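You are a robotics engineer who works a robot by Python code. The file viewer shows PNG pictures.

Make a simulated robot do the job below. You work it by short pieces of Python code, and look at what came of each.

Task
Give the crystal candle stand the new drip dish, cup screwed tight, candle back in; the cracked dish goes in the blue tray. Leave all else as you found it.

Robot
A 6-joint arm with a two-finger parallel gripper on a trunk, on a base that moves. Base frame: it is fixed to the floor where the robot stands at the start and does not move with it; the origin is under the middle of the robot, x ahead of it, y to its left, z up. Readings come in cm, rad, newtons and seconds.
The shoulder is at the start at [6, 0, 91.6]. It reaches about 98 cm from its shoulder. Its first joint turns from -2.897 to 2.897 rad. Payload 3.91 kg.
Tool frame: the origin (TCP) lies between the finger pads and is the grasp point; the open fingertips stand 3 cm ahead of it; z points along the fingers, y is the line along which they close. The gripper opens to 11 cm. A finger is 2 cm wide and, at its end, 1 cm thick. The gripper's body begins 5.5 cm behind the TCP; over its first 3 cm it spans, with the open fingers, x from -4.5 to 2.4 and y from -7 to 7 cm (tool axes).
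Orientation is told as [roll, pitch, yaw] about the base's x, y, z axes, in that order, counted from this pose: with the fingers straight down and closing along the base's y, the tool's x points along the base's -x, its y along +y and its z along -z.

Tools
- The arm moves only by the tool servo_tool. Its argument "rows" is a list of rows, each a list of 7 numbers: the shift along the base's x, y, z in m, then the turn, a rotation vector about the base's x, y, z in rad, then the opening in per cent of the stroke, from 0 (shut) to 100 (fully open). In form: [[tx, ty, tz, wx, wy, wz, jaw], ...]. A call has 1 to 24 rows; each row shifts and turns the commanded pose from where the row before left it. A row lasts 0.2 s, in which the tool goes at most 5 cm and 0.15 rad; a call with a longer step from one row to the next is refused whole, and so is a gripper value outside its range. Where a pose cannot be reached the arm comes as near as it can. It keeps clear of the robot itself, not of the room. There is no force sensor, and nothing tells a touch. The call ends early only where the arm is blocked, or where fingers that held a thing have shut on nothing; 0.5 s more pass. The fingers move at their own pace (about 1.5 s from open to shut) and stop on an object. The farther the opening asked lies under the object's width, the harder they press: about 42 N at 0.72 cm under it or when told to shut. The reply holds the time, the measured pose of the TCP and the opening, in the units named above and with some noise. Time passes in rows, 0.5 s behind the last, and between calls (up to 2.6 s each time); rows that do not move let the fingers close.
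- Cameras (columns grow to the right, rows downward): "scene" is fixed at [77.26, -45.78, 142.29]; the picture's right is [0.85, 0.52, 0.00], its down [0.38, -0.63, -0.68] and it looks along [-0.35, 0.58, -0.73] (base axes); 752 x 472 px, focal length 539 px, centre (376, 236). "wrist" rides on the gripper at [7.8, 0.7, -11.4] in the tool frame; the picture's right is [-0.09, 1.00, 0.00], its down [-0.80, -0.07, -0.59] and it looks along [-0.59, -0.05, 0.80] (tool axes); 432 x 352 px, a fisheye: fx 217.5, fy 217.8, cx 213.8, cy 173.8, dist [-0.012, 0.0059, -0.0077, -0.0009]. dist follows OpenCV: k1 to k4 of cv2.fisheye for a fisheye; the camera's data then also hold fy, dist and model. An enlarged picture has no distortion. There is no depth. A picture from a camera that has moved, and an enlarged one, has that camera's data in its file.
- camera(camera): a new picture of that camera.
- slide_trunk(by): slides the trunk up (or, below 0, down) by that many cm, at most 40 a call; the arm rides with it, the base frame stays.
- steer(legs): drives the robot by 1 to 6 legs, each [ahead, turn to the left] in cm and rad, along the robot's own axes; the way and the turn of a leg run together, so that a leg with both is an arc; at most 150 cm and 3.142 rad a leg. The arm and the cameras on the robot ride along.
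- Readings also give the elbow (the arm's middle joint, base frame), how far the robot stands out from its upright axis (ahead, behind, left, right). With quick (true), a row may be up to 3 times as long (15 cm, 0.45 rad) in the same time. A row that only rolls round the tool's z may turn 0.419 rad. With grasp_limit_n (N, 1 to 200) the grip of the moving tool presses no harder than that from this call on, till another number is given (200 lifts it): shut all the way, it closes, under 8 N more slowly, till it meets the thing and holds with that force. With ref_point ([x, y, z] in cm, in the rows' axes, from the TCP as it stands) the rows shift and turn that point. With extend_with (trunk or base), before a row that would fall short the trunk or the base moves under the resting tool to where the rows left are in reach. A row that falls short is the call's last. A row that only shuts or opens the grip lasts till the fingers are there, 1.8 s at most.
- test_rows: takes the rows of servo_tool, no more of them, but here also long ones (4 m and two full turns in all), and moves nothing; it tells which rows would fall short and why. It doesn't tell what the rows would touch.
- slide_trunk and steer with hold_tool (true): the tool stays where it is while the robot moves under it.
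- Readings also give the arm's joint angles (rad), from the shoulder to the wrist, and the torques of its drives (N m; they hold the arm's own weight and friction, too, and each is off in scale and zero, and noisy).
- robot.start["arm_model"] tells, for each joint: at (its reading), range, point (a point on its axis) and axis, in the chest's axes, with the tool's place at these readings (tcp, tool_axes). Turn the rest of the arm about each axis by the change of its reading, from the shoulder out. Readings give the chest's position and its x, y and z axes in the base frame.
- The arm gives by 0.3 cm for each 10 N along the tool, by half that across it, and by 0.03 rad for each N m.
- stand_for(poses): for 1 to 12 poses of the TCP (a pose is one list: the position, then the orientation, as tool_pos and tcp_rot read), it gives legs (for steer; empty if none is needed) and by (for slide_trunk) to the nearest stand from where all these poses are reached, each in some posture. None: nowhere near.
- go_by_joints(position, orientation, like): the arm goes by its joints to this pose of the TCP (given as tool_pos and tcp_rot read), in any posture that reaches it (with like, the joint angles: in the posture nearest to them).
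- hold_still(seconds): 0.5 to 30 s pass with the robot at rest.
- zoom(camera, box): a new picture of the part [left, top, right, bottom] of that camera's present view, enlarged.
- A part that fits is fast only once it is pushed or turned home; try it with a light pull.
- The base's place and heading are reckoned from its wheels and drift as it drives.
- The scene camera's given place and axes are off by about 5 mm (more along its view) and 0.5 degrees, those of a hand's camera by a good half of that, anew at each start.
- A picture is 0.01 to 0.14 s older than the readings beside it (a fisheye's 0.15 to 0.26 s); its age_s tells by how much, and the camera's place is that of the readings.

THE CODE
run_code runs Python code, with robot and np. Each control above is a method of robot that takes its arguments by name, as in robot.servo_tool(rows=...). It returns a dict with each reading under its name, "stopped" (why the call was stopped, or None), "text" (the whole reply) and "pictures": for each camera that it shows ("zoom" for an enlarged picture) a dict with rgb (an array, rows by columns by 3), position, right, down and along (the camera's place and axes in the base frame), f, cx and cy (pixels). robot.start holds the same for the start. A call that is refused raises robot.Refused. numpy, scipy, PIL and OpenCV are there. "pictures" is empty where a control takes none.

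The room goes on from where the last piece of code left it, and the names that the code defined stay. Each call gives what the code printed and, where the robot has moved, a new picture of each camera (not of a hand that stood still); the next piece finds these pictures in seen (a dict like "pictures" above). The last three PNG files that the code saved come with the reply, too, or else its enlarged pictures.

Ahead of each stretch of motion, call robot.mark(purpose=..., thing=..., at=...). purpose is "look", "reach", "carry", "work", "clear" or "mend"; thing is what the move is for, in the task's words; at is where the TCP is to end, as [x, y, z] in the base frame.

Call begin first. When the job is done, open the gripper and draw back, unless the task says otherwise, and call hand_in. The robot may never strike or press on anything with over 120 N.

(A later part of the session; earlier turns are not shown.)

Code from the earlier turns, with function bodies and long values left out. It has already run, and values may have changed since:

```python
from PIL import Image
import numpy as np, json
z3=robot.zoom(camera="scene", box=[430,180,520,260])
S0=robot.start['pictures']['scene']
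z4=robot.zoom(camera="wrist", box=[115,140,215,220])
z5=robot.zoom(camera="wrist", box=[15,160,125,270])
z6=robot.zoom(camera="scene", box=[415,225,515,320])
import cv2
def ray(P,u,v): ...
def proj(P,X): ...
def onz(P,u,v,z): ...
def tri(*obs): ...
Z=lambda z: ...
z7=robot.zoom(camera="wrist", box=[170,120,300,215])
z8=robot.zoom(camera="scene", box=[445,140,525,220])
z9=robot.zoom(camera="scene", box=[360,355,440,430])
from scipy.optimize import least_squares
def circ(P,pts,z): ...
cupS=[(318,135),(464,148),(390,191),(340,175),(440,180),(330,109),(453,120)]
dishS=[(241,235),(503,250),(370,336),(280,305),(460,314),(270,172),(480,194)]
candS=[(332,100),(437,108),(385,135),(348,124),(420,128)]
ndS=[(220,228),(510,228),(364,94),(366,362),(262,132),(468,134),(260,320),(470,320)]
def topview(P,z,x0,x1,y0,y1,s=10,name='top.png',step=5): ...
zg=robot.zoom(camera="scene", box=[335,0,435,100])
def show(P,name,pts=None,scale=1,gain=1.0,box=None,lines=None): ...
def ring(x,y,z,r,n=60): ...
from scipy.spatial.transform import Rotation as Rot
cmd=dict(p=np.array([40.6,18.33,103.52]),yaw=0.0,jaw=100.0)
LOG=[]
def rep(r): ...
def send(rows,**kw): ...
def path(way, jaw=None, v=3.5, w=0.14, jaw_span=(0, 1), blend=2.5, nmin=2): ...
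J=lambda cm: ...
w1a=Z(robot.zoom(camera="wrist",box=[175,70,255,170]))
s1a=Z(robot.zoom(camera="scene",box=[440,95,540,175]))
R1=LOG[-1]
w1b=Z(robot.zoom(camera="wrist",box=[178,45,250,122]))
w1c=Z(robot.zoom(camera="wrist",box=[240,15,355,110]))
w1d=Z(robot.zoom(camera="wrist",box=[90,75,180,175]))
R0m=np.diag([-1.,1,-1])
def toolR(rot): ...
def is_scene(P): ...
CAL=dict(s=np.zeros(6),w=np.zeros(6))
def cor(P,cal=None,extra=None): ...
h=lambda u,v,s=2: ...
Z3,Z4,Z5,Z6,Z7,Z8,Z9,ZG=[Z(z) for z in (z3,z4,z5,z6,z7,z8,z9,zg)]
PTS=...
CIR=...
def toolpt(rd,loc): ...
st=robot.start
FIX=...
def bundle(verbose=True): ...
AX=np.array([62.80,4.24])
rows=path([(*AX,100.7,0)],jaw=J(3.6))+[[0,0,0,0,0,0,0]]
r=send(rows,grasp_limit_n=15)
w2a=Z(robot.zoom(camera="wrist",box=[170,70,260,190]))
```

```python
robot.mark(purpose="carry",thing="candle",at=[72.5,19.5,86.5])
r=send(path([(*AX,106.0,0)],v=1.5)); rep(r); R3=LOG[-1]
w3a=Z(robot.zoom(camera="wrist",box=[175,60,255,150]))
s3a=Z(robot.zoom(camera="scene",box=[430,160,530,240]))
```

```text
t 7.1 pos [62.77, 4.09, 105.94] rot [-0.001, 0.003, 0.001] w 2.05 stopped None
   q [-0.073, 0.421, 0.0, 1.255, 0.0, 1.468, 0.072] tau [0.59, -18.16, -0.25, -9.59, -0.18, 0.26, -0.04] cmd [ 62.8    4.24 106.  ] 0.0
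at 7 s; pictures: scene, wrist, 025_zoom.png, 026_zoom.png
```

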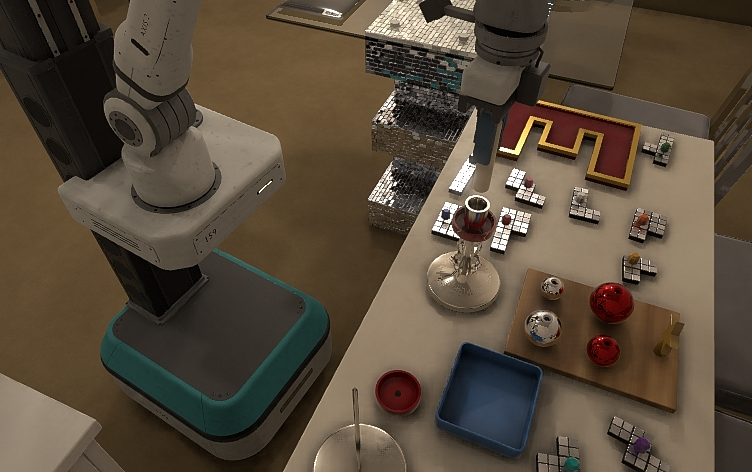

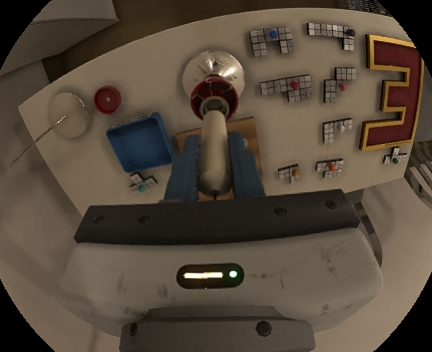

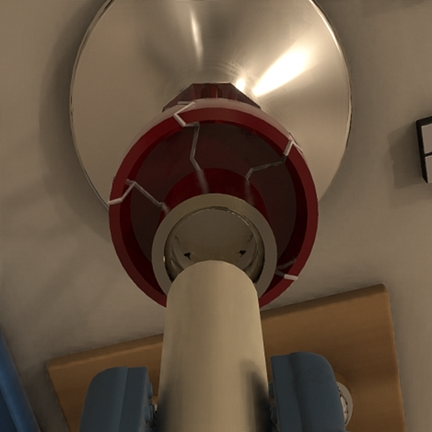

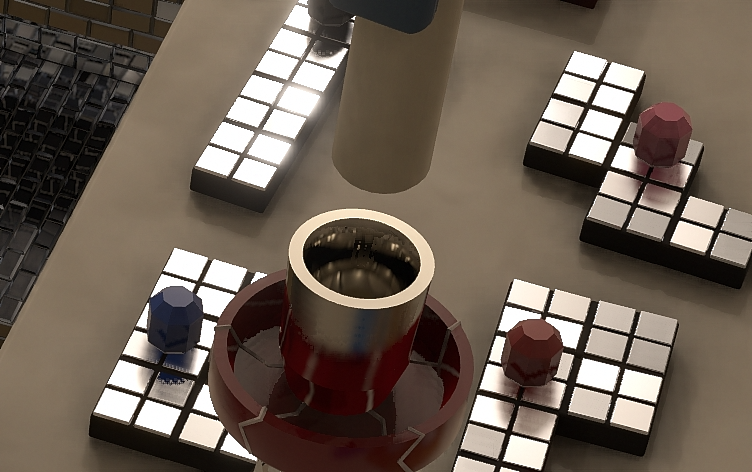

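```python
CIR['cbot']=([62.8,4.2,98,1.04],[(s3a,*p) for p in [(333,160),(383,193),(430,168),(350,184),(413,186)]]+[(w3a,*p) for p in [(212,260.5),(167,300),(259,297),(180,274),(244,272)]])
CIR['cup'][1].extend([(s3a,*p) for p in [(289,255),(435,264),(362,209),(361,309)]]+[(w3a,*p) for p in [(152,256),(277,255),(214,194)]]+[(w2a,215,173)])
CIR['cupin']=([62.8,4.2,94.8,1.28],[(s3a,*p) for p in [(303,256),(421,262),(362,219),(361,298)]]+[(w3a,*p) for p in [(164,256),(265,255),(214,206)]])
CIR['dish'][1].extend([(w3a,*p) for p in [(109,212),(318,208),(213,107)]]+[(w2a,*p) for p in [(116,186),(314,184),(214,87)]])
B=bundle(False)
print('candle bottom below TCP',R3['tool_pos'][2]-B['cbot'][2])
def zat(P,u,v,xy):
    o,d=ray(cor(P),u,v); s=((np.array(xy)-o[:2])@d[:2])/(d[:2]@d[:2]); return (o+d*s).round(2)
for k,P,top,bot in [('A',Z3,(121,295),(119,318)),('C',Z3,(466,398),(463,420)),('D',Z3,(551,417),(547,439)),('G',Z8,(163,288),(161,310)),('H',Z8,(235,310),(233,331)),('I',Z8,(718,383),(712,406)),('J',Z8,(554,337),(550,358))]:
    print(k,zat(P,*top,B[k][:2]),zat(P,*bot,B[k][:2]))
w3b=Z(robot.zoom(camera="wrist",box=[240,65,340,175]))
show(cor(w3b),'a.png',None,2,1.5,lines=[ring(73,19.5,78,1.05),ring(73,19.5,78,4)])
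```

```text
scene [ 0.434 -0.683 -1.288] [-0.207  0.076  0.306] wrist [-0.076 -0.02  -0.234] [0.108 0.139 0.017]
hole [ 63.427 -16.952  78.576] [0.1  0.12 0.18] 0.2
wick [ 62.814   4.241 104.124] [0.05 0.05 0.07] 0.0
wickb [ 62.833   4.243 103.4  ] [0.05 0.05 0.07] 0.0
cup [62.815  4.216 94.843  1.602] [0.05 0.05 0.07 0.01] 0.9
dish [62.822  4.204 91.741  2.954] [0.06 0.06 0.09 0.02] 2.4
cand [ 62.805   4.255 102.526   1.042] [0.05 0.05 0.07 0.02] 0.6
new [ 63.432 -16.937  79.385   2.95 ] [0.09 0.12 0.16 0.02] 0.6
cbot [62.862  4.13  97.857  1.04 ] [0.05 0.05 0.09 0.03] 0.6
cupin [62.826  4.192 94.876  1.282] [0.06 0.06 0.09 0.02] 0.4
fix [-0.4 -0.4 -0.1 -0.1 -0.4  0.1 -0.2 -0.5 -1.  -0.1  1.   2.3  1.5 -2.2
 -1.2  2.8 -0.4 -0.7]
candle bottom below TCP 8.082750951306949
A [53.97 11.02 78.81] [53.98 11.02 77.86]
C [63.74 12.53 78.69] [63.79 12.54 77.8 ]
D [66.01 12.93 78.85] [66.05 12.94 77.96]
G [51.91 21.72 78.65] [51.93 21.73 77.76]
H [54.22 21.87 78.74] [54.25 21.88 77.88]
I [67.7  26.15 78.87] [67.73 26.15 77.95]
J [62.82 25.76 78.67] [62.86 25.77 77.82]
at 7 s; pictures: a.png
```

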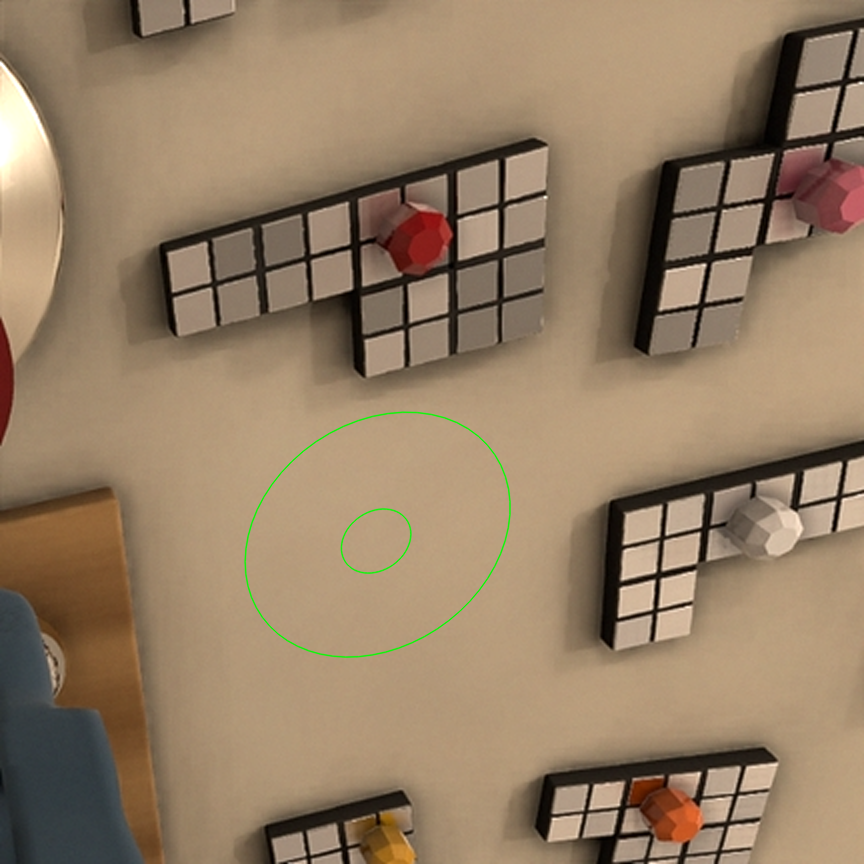

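```python
TZ=77.87; CP=np.array([73.0,19.5])
rows=path([(*CP,106.0,-0.7),(*CP,86.9,-1.3)],blend=7)+[[0,0,-0.006,0,0,0,0],[0,0,-0.003,0,0,0,0],[0,0,-0.0015,0,0,0,0]]
print(len(rows)); print(robot.test_rows(rows=[[float(x) for x in q] for q in rows])['text'])
r=send(rows); rep(r); R4=LOG[-1]
w4a=Z(robot.zoom(camera="wrist",box=[175,70,255,160]))
u,v=proj(cor(S0),[*CP,80])[0]
s4a=Z(robot.zoom(camera="scene",box=[int(u-50),int(v-45),int(u+50),int(v+35)]))
```

```text
15
every row is in reach
t 10.1 pos [73.11, 19.35, 86.35] rot [0.006, -0.001, -1.302] w 2.05 stopped None
   q [-0.281, 0.885, 0.0, 0.986, 0.0, 1.265, 1.585] tau [1.04, -19.68, -0.62, -5.01, -0.16, 0.37, -0.07] cmd [73.   19.5  85.85] -1.3
at 10 s; pictures: scene, wrist, 031_zoom.png, 032_zoom.png
```

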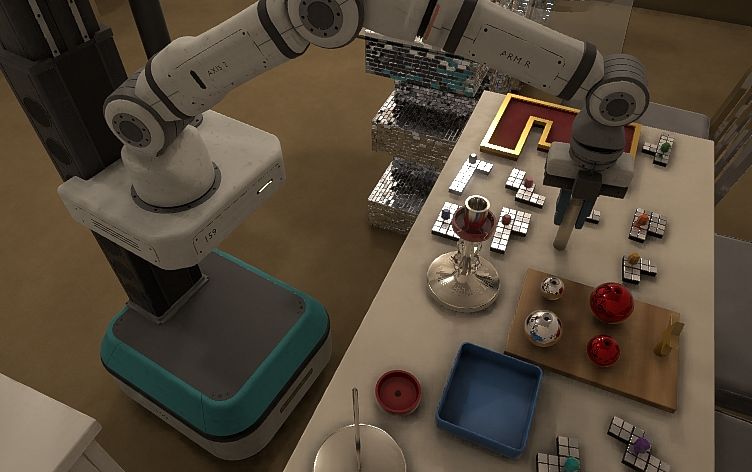

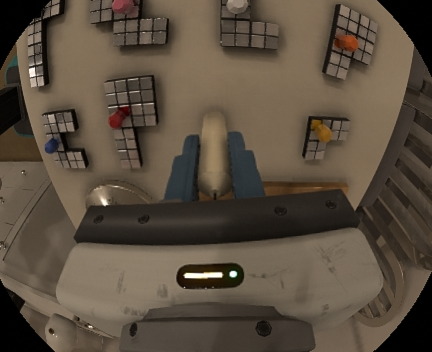

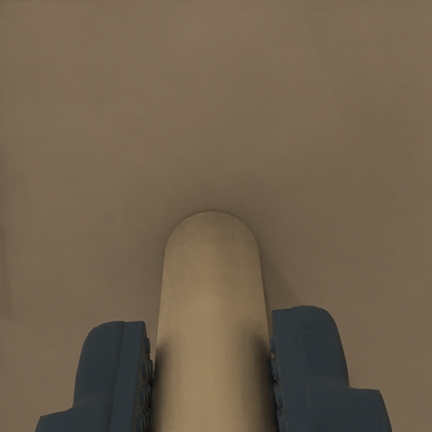

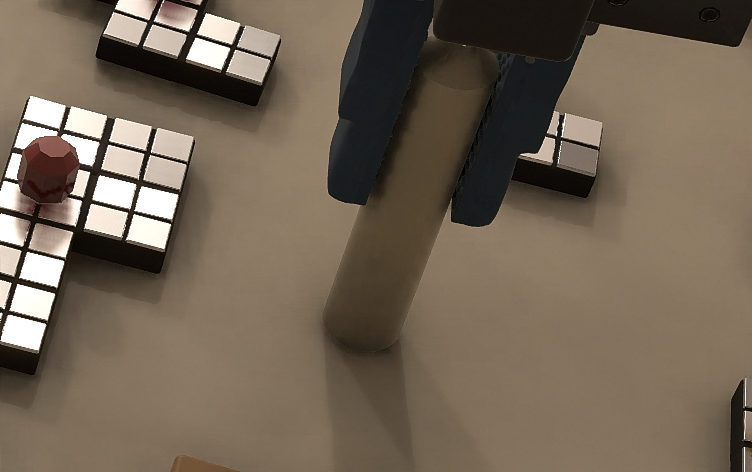

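```python
TZ=78.25
robot.mark(purpose="clear",thing="candle",at=[73.0,19.5,97.0])
r=send([[0,0,0.004,0,0,0,0],[0,0,0,0,0,0,J(5.0)]]); rep(r)
rows=path([(*CP,101.5,-1.6),(*AX,101.0,-2.75)],blend=5)
robot.mark(purpose="reach",thing="cup",at=[62.8,4.22,95.3])
r=send(rows); rep(r); R5=LOG[-1]
w5a=Z(robot.zoom(camera="wrist",box=[175,65,255,150]))
s5a=Z(robot.zoom(camera="scene",box=[int(u-50),int(v-50),int(u+50),int(v+30)]))
s5b=Z(robot.zoom(camera="scene",box=[430,160,530,240]))
show(w5a,'a.png',None,2,1.4); show(s5a,'b.png'); show(s5b,'c.png',None,1,1.4)
```

```text
t 11.0 pos [73.1, 19.31, 86.31] rot [-0.003, -0.002, -1.303] w 5.03 stopped None
   q [-0.281, 0.888, 0.0, 0.979, -0.002, 1.278, 1.585] tau [0.3, -24.61, -0.49, -9.28, -0.11, 0.22, -0.03] cmd [73.   19.5  86.25] -1.3
t 14.3 pos [62.84, 4.31, 100.96] rot [-0.004, 0.005, -2.745] w 5.03 stopped None
   q [-0.073, 0.428, 0.0, 1.381, 0.003, 1.33, 2.817] tau [0.86, -18.1, -0.46, -9.07, -0.2, 0.01, -0.09] cmd [ 62.8    4.24 101.  ] -2.75
at 14 s; pictures: scene, wrist, a.png, b.png, c.png
```

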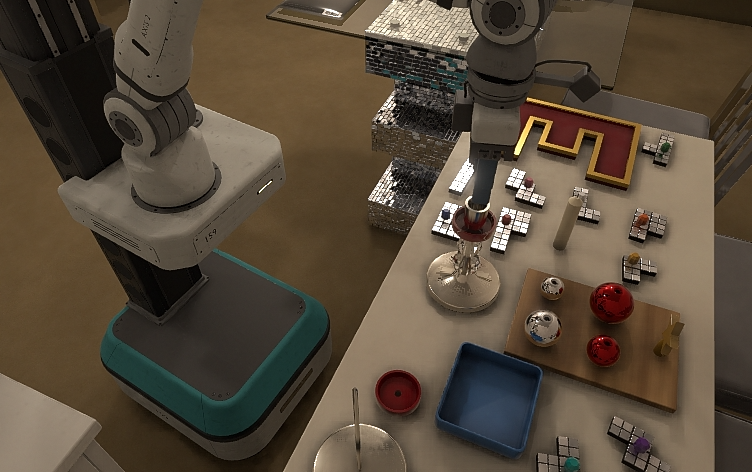

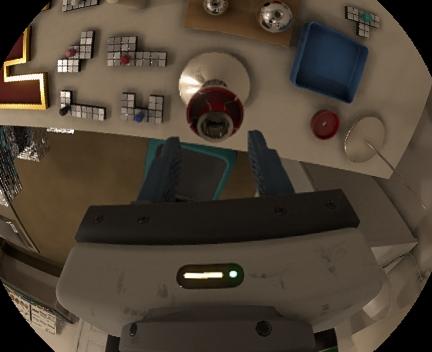

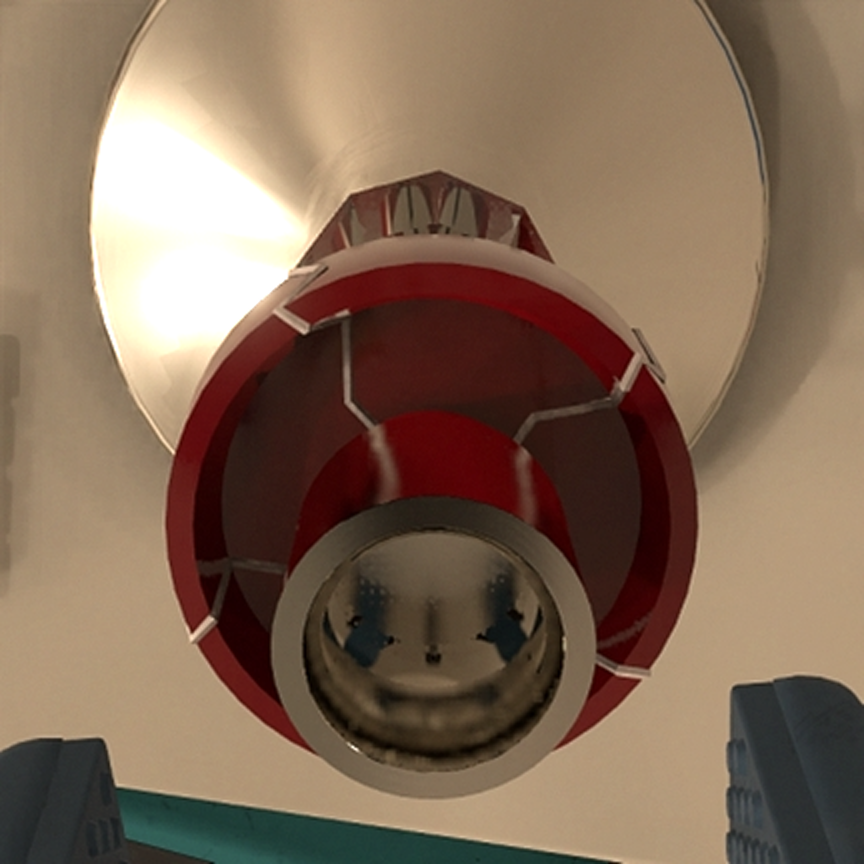

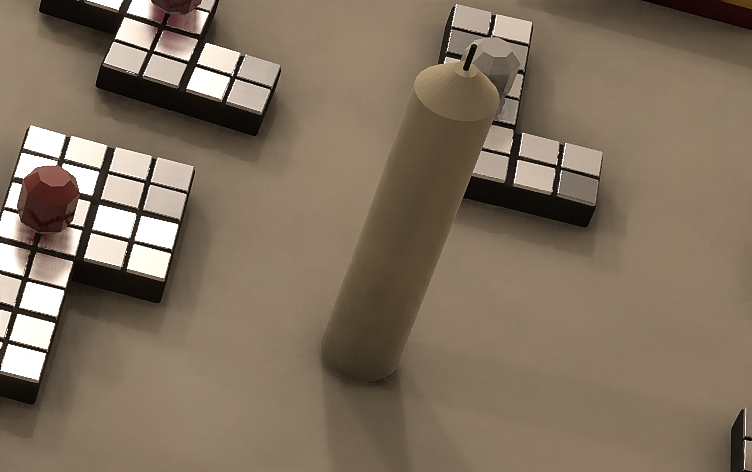

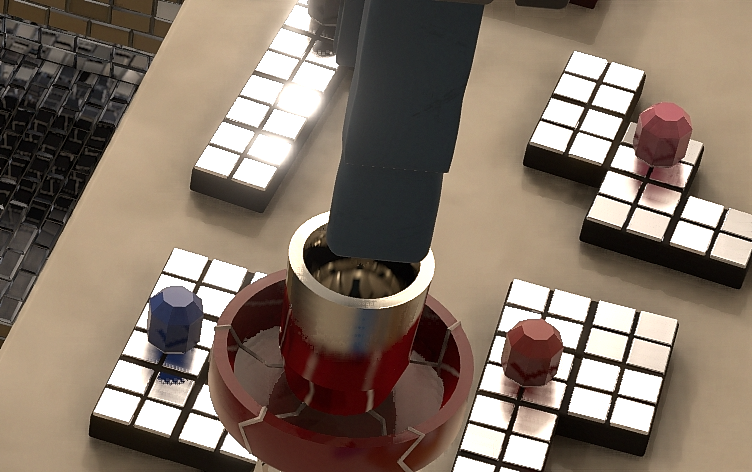

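```python
CIR['cup'][1].extend([(w5a,*h(*p)) for p in [(271,650),(596,650),(433,496),(433,798),(318,540),(548,540),(320,757),(548,757)]])
CIR['cupin'][1].extend([(w5a,*h(*p)) for p in [(303,650),(566,650),(433,529),(433,772)]])
CIR['dish'][1].extend([(w5a,*h(*p)) for p in [(166,522),(698,522),(432,263)]])
B=bundle(False)
w5b=Z(robot.zoom(camera="wrist",box=[295,95,360,155]))
w5c=Z(robot.zoom(camera="wrist",box=[50,20,175,130]))
show(w5b,'a.png',None,2,1.6); show(cor(w5c),'b.png',[B[k] for k in 'ABCDEFGHIJK'],2,1.5)
show(cor(w5a),'c.png',None,2,1.4,lines=[ring(*B['cup']),ring(*B['dish']),ring(*B['cup'][:2],91.0,1.6),ring(*B['cup'][:2],79.0,5.6)])
```

```text
scene [ 0.432 -0.681 -1.399] [-0.227  0.056  0.369] wrist [-0.084  0.013 -0.269] [ 0.082  0.026 -0.019]
hole [ 63.437 -17.063  78.641] [0.07 0.09 0.15] 0.2
wick [ 62.842   4.194 104.139] [0.03 0.03 0.07] 0.0
wickb [ 62.861   4.195 103.415] [0.03 0.03 0.07] 0.0
cup [62.843  4.149 94.857  1.599] [0.02 0.02 0.07 0.01] 0.9
dish [62.837  4.137 91.765  2.952] [0.03 0.02 0.09 0.02] 2.6
cand [ 62.832   4.205 102.542   1.044] [0.03 0.04 0.07 0.02] 0.5
new [ 63.442 -17.047  79.449   2.951] [0.06 0.09 0.14 0.02] 0.6
cbot [62.887  4.076 97.869  1.041] [0.03 0.04 0.09 0.03] 0.6
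cupin [62.856  4.134 94.883  1.281] [0.03 0.03 0.08 0.02] 0.4
fix [-0.5 -0.6 -0.3 -0.4 -0.3  0.1 -0.3 -0.6 -1.1 -0.1  1.8  1.7  2.3 -2.8
 -0.6  2.2  0.2 -1.3]
at 14 s; pictures: a.png, b.png, c.png
```

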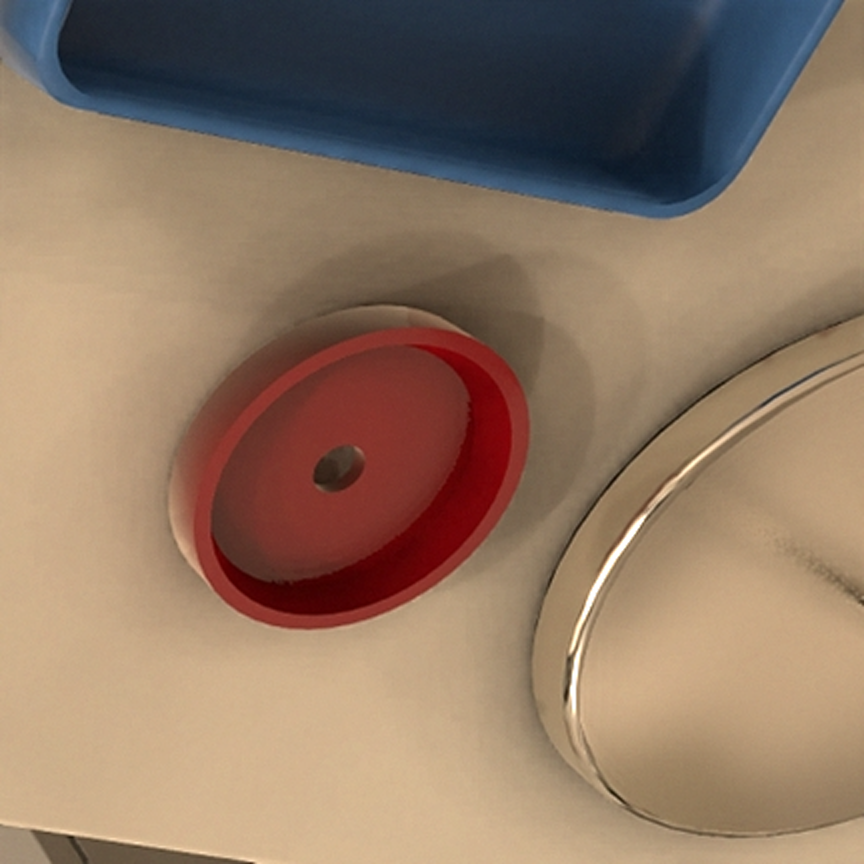

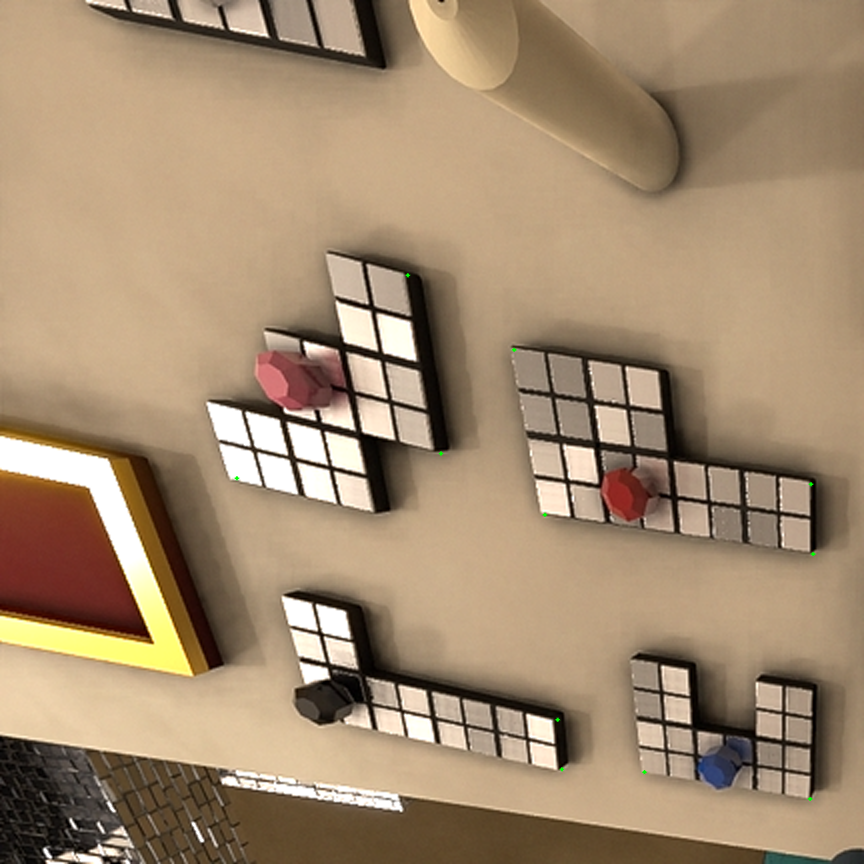

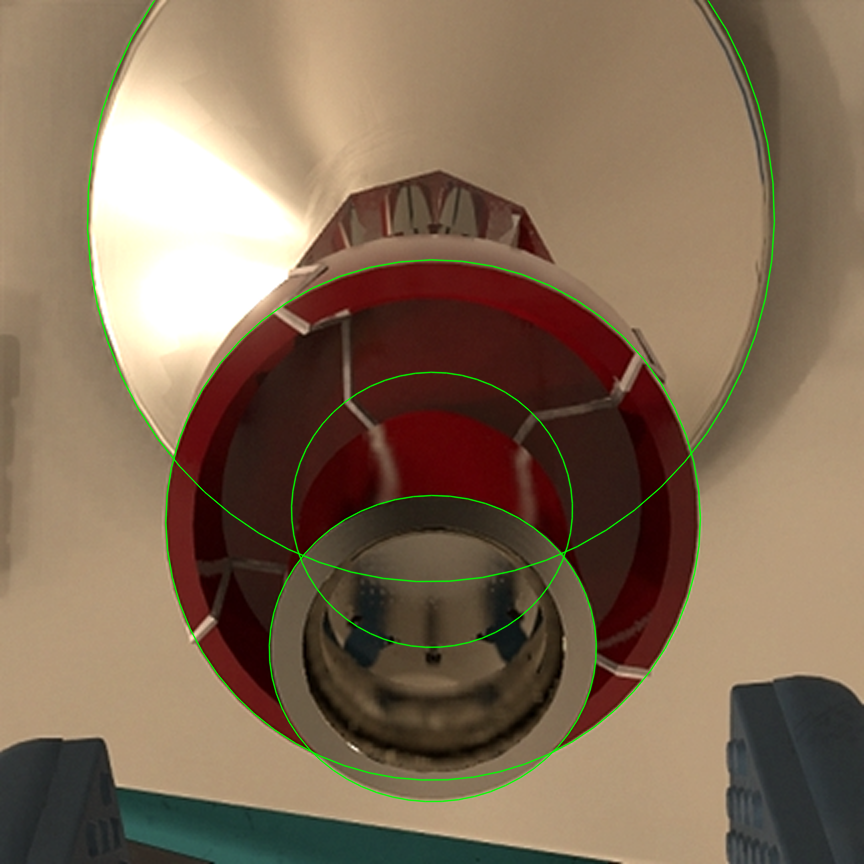

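```python
AX=np.array([62.83,4.14]); ZC=95.4
robot.mark(purpose="reach",thing="cup",at=[*AX,ZC])
r=send(path([(*AX,ZC,-2.75)],v=2.5)+[[0,0,0,0,0,0,0]],grasp_limit_n=40); rep(r); R6=LOG[-1]
SB=[415,190,525,320]
s6a=Z(robot.zoom(camera="scene",box=SB)); w6a=Z(robot.zoom(camera="wrist",box=[165,70,265,170]))
robot.mark(purpose="work",thing="cup",at=[*AX,ZC])
r=send([[0,0,0,0,0,a,0] for a in (0.05,0.1,0.12,0.12)]); rep(r)
s6b=Z(robot.zoom(camera="scene",box=SB)); w6b=Z(robot.zoom(camera="wrist",box=[165,70,265,170]))
def side(Ps,name,gain=1.4,crop=None,scale=1):
    ims=[P['rgb'] if crop is None else P['rgb'][crop[1]:crop[3],crop[0]:crop[2]] for P in Ps]
    im=np.clip(np.hstack(ims).astype(float)*gain,0,255).astype(np.uint8)
    Image.fromarray(cv2.resize(im,None,fx=scale,fy=scale,interpolation=cv2.INTER_CUBIC)).save(name)
side([s6a,s6b],'a.png',crop=[180,0,560,472],scale=1.5); side([w6a,w6b],'b.png',scale=1.3)
```

```text
t 16.4 pos [62.95, 4.25, 95.58] rot [-0.003, 0.002, -2.751] w 3.02 stopped None
   q [-0.073, 0.461, 0.0, 1.48, 0.003, 1.199, 2.824] tau [2.14, -18.29, -0.61, -8.48, -0.38, -0.09, -0.12] cmd [62.83  4.14 95.4 ] -2.75
t 17.6 pos [62.91, 4.24, 95.58] rot [-0.002, 0.003, -2.361] w 2.99 stopped None
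   q [-0.073, 0.461, 0.0, 1.482, 0.005, 1.199, 2.431] tau [2.07, -18.38, -0.49, -9.25, -0.75, -0.22, -0.08] cmd [62.83  4.14 95.4 ] -2.36
at 18 s; pictures: scene, wrist, a.png, b.png
```

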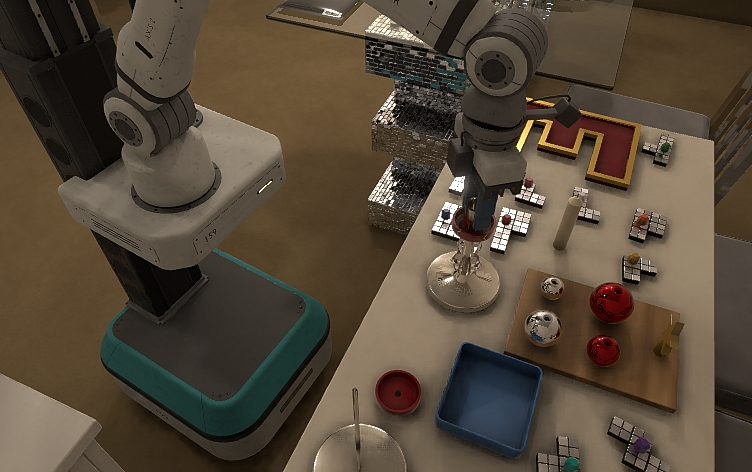

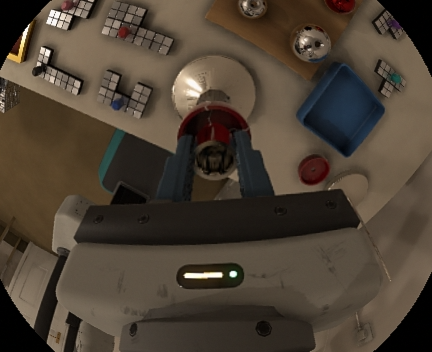

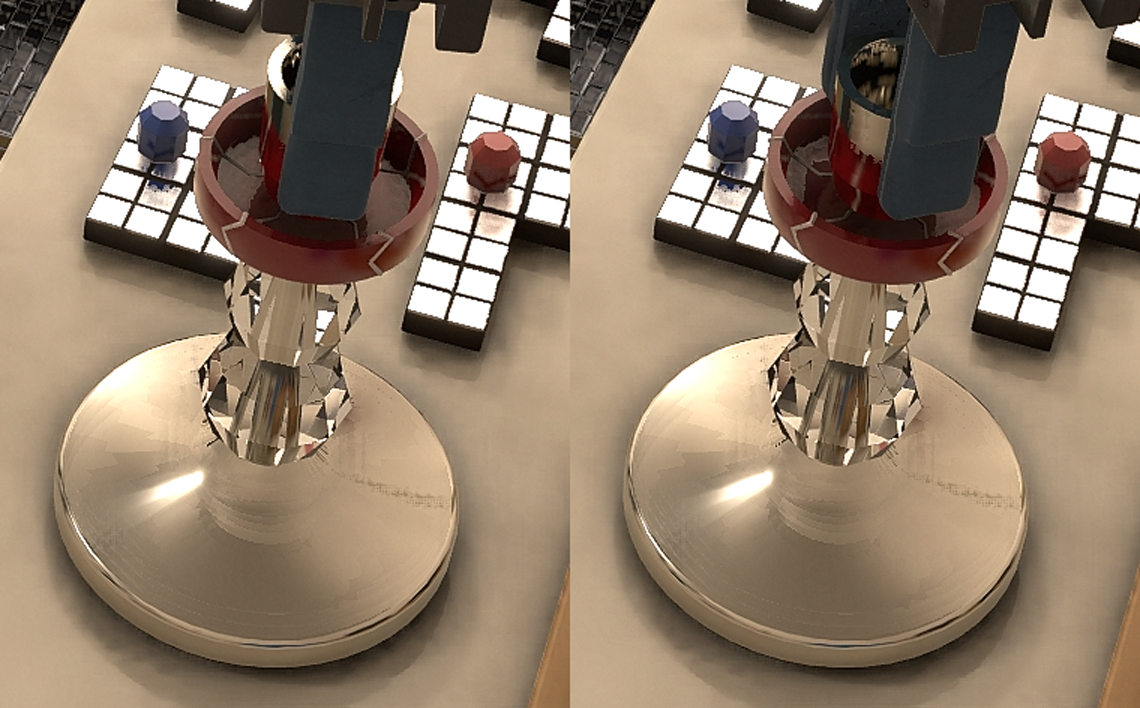

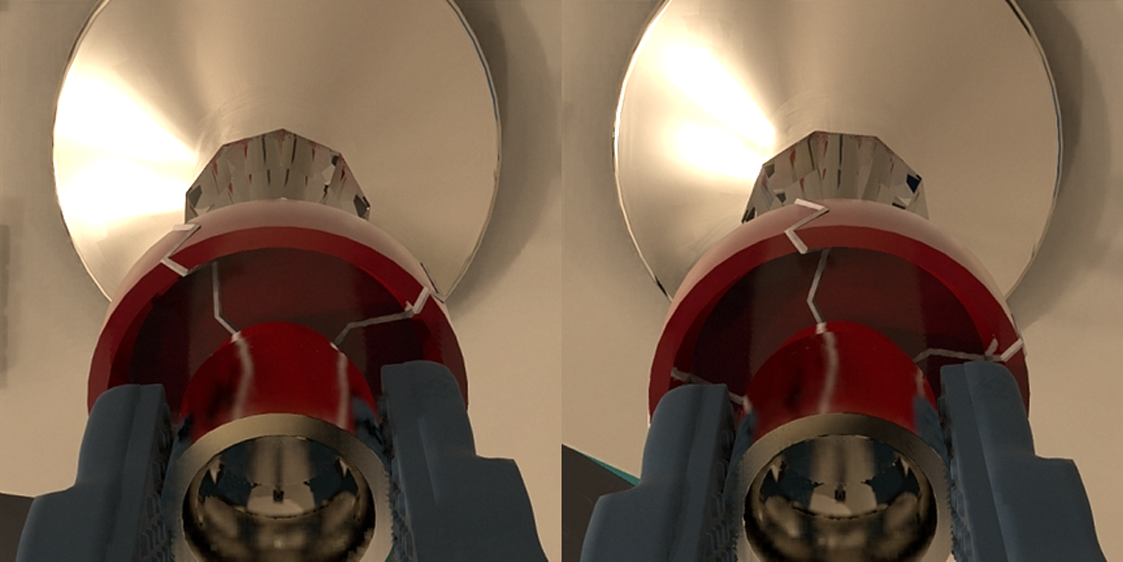

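```python
def turn(to,jaw,w=0.38,dz=0.0):
    d=to-cmd['yaw']; n=2
    while True:
        k=np.arange(n); sp=np.minimum(1,np.minimum((k+1)/2,(n-k)/2))
        if sp.sum()*w>=abs(d): break
        n+=1
    return [[0,0,dz/100*s/sp.sum(),0,0,d*s/sp.sum(),jaw] for s in sp]
r=send(turn(2.9,0)); rep(r); R7=LOG[-1]
s7=Z(robot.zoom(camera="scene",box=SB)); w7=Z(robot.zoom(camera="wrist",box=[165,70,265,170]))
side([s6b,s7],'a.png',crop=[180,0,560,472],scale=1.5); side([w6b,w7],'b.png',scale=1.3)
```

```text
t 20.9 pos [62.98, 4.28, 95.57] rot [-0.002, 0.003, 2.899] w 2.99 stopped None
   q [-0.073, 0.457, 0.0, 1.482, 0.002, 1.197, -2.826] tau [2.73, -16.42, -0.04, -6.79, -0.93, 0.17, -0.03] cmd [62.83  4.14 95.4 ] 2.9
at 21 s; pictures: scene, wrist, a.png, b.png
```

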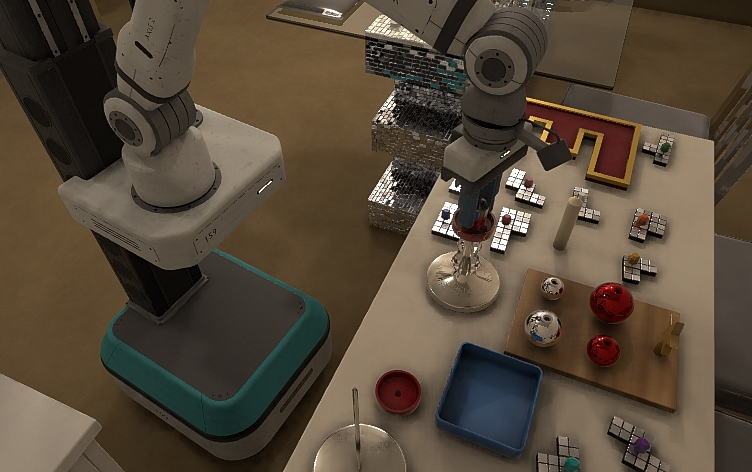

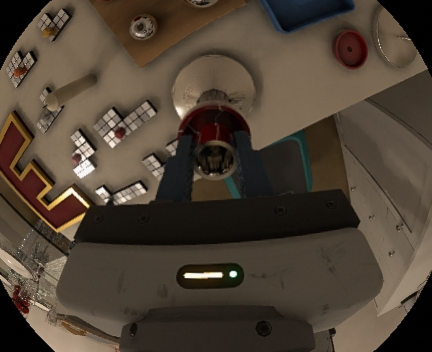

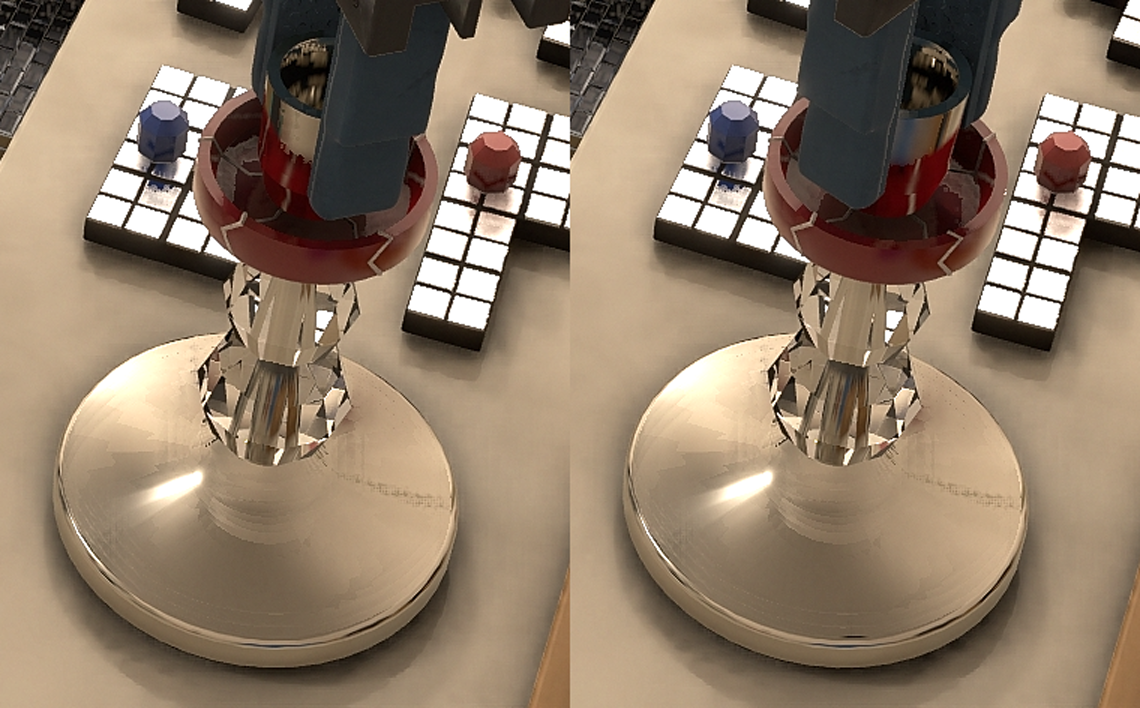

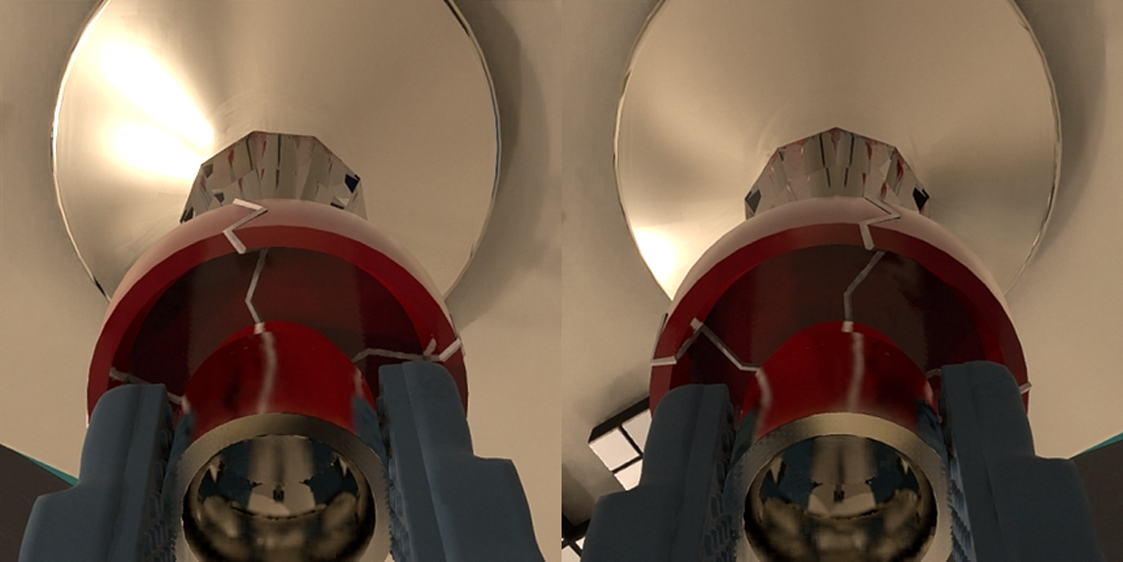

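```python
SC=[440,175,520,255]
c0=Z(robot.zoom(camera="scene",box=SC))
r=send([[0,0,0.003,0,0,0,0],[0,0,0.0025,0,0,0,0]]); rep(r)
c1=Z(robot.zoom(camera="scene",box=SC)); s8=Z(robot.zoom(camera="scene",box=SB))
side([s7,s8],'a.png',crop=[180,0,560,472],scale=1.5); side([c0,c1],'b.png',crop=[180,50,500,472],scale=1.8)
```

```text
t 21.4 pos [62.99, 4.25, 95.58] rot [-0.004, 0.003, 2.901] w 2.99 stopped None
   q [-0.072, 0.456, 0.0, 1.484, 0.003, 1.199, -2.829] tau [2.75, -22.2, -0.47, -10.55, -0.67, 0.29, -0.07] cmd [62.83  4.14 95.95] 2.9
at 21 s; pictures: scene, wrist, a.png, b.png
```

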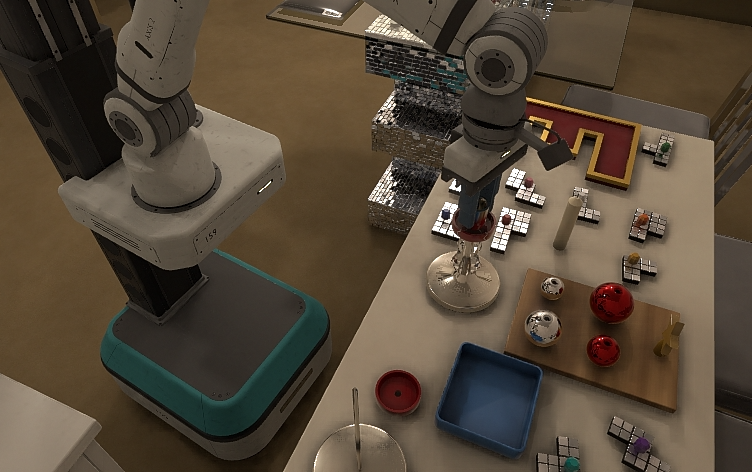

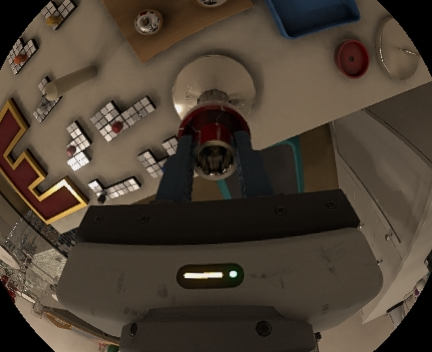

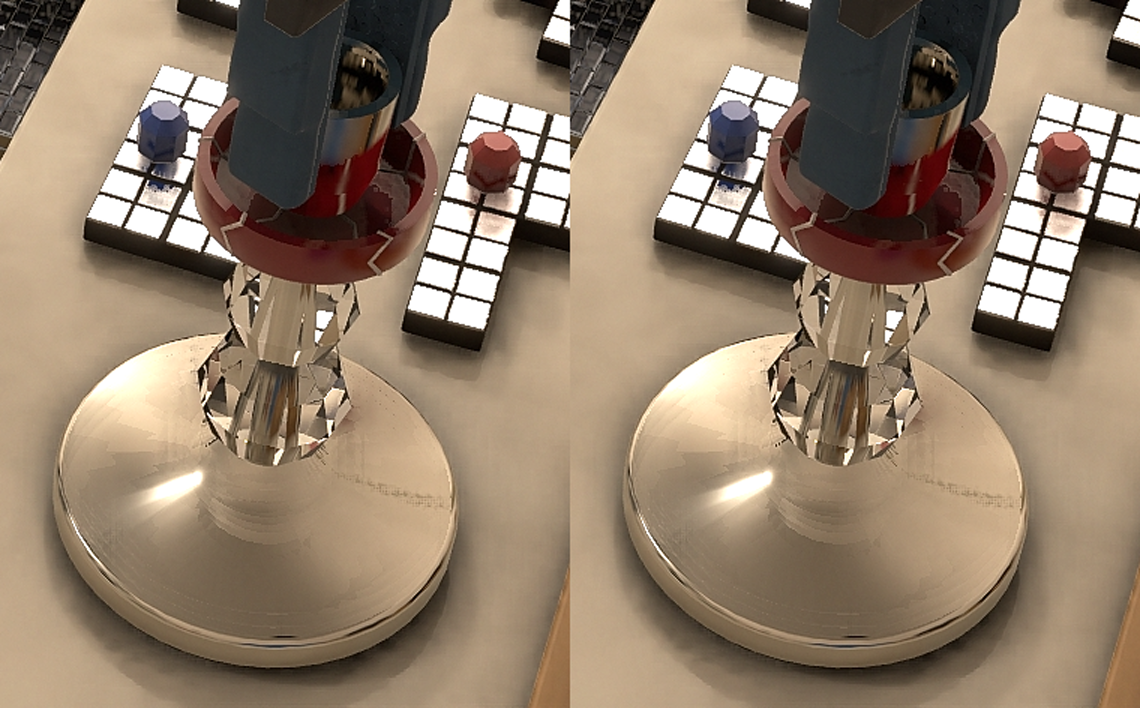

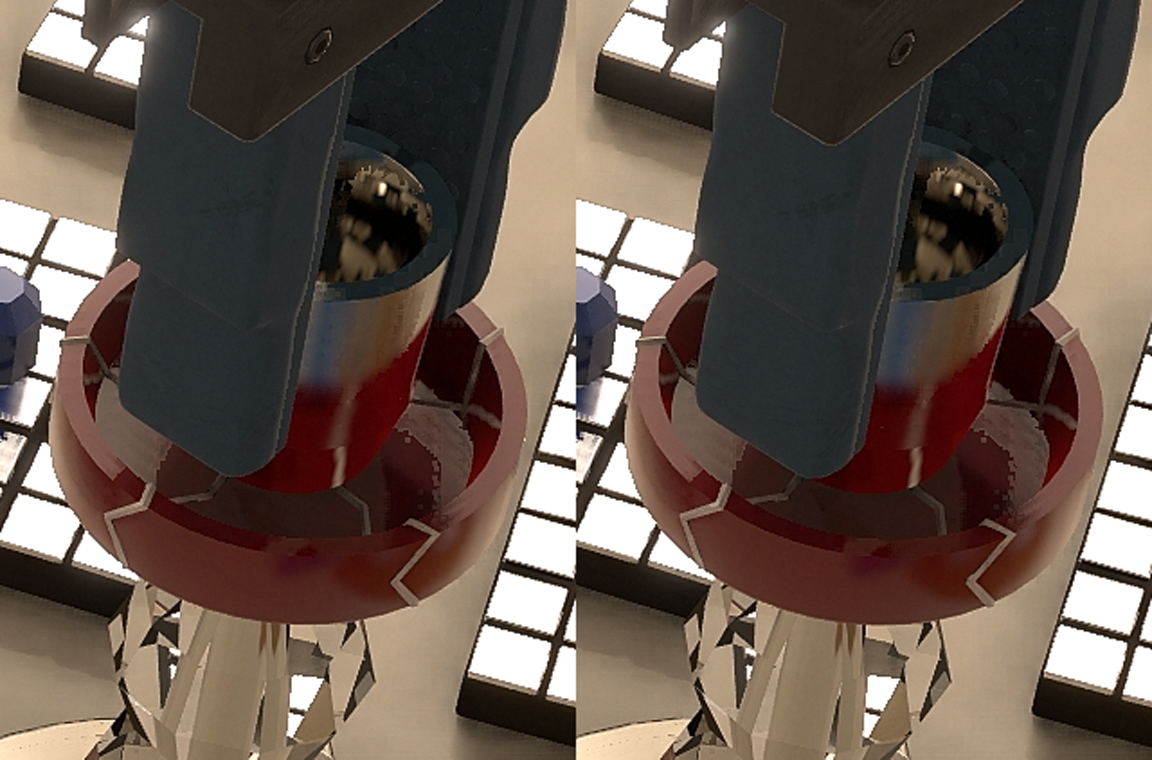

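```python
UNS=5.65
def rewind(to,dz=0.0,dxy=(0,0)):
    o=J(4.4)
    rows=([[dxy[0]/100,dxy[1]/100,dz/100,0,0,0,0]] if (dz or any(dxy)) else [])+[[0,0,0,0,0,0,o]]+turn(to,o,w=0.41)+[[0,0,0,0,0,0,0]]
    return send(rows)
robot.mark(purpose="work",thing="cup",at=[*AX,95.8])
r=rewind(-2.75,dz=-0.4,dxy=(0.03,0.04)); rep(r); z0=r['tool_pos'][2]
for i,to in enumerate(np.linspace(-2.75,2.9,5)[1:]):
    rows=([[0,0,0.0035,0,0,0,0]] if i==0 else [])+turn(to,0)
    y0=cmd['yaw']; r=send(rows); UNS+=cmd['yaw']-y0; rep(r)
    if r['stopped'] or r['tool_pos'][2]>z0+0.24: break
print('unscrewed',UNS,UNS/2/np.pi)
c2=Z(robot.zoom(camera="scene",box=SC)); s9=Z(robot.zoom(camera="scene",box=SB))
side([s8,s9],'a.png',crop=[180,0,560,472],scale=1.5); side([c1,c2],'b.png',crop=[180,50,500,472],scale=1.8)
```

```text
t 26.3 pos [62.88, 4.28, 95.37] rot [0.0, -0.002, -2.745] w 2.95 stopped None
   q [-0.075, 0.461, 0.0, 1.478, -0.003, 1.203, 2.82] tau [2.24, -18.22, -0.43, -8.65, -0.82, 0.56, -0.06] cmd [62.86  4.18 95.55] -2.75
t 28.1 pos [62.93, 4.09, 95.25] rot [0.001, -0.003, -1.331] w 2.95 stopped None
   q [-0.073, 0.457, 0.0, 1.482, -0.003, 1.201, 1.408] tau [-0.33, -23.72, -0.35, -12.15, 0.39, -0.19, -0.05] cmd [62.86  4.18 95.9 ] -1.338
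t 29.4 pos [63.04, 4.1, 95.46] rot [0.001, -0.004, 0.079] w 2.95 stopped None
   q [-0.072, 0.459, 0.0, 1.478, 0.002, 1.199, -0.007] tau [-0.14, -22.71, -0.41, -11.36, 0.04, 0.85, -0.04] cmd [62.86  4.18 95.9 ] 0.075
t 30.9 pos [62.99, 4.07, 95.48] rot [0.002, -0.001, 1.494] w 2.95 stopped None
   q [-0.072, 0.461, 0.0, 1.475, 0.0, 1.206, -1.422] tau [-0.55, -22.92, -0.52, -10.6, -0.01, 0.56, -0.1] cmd [62.86  4.18 95.9 ] 1.488
t 32.2 pos [62.97, 4.15, 95.6] rot [-0.002, 0.001, 2.902] w 2.95 stopped None
   q [-0.073, 0.461, 0.0, 1.475, 0.003, 1.206, -2.831] tau [1.56, -22.77, 0.06, -11.3, -0.56, 0.17, -0.07] cmd [62.86  4.18 95.9 ] 2.9
unscrewed 11.299999999999999 1.7984508569384172
at 32 s; pictures: scene, wrist, a.png, b.png
```

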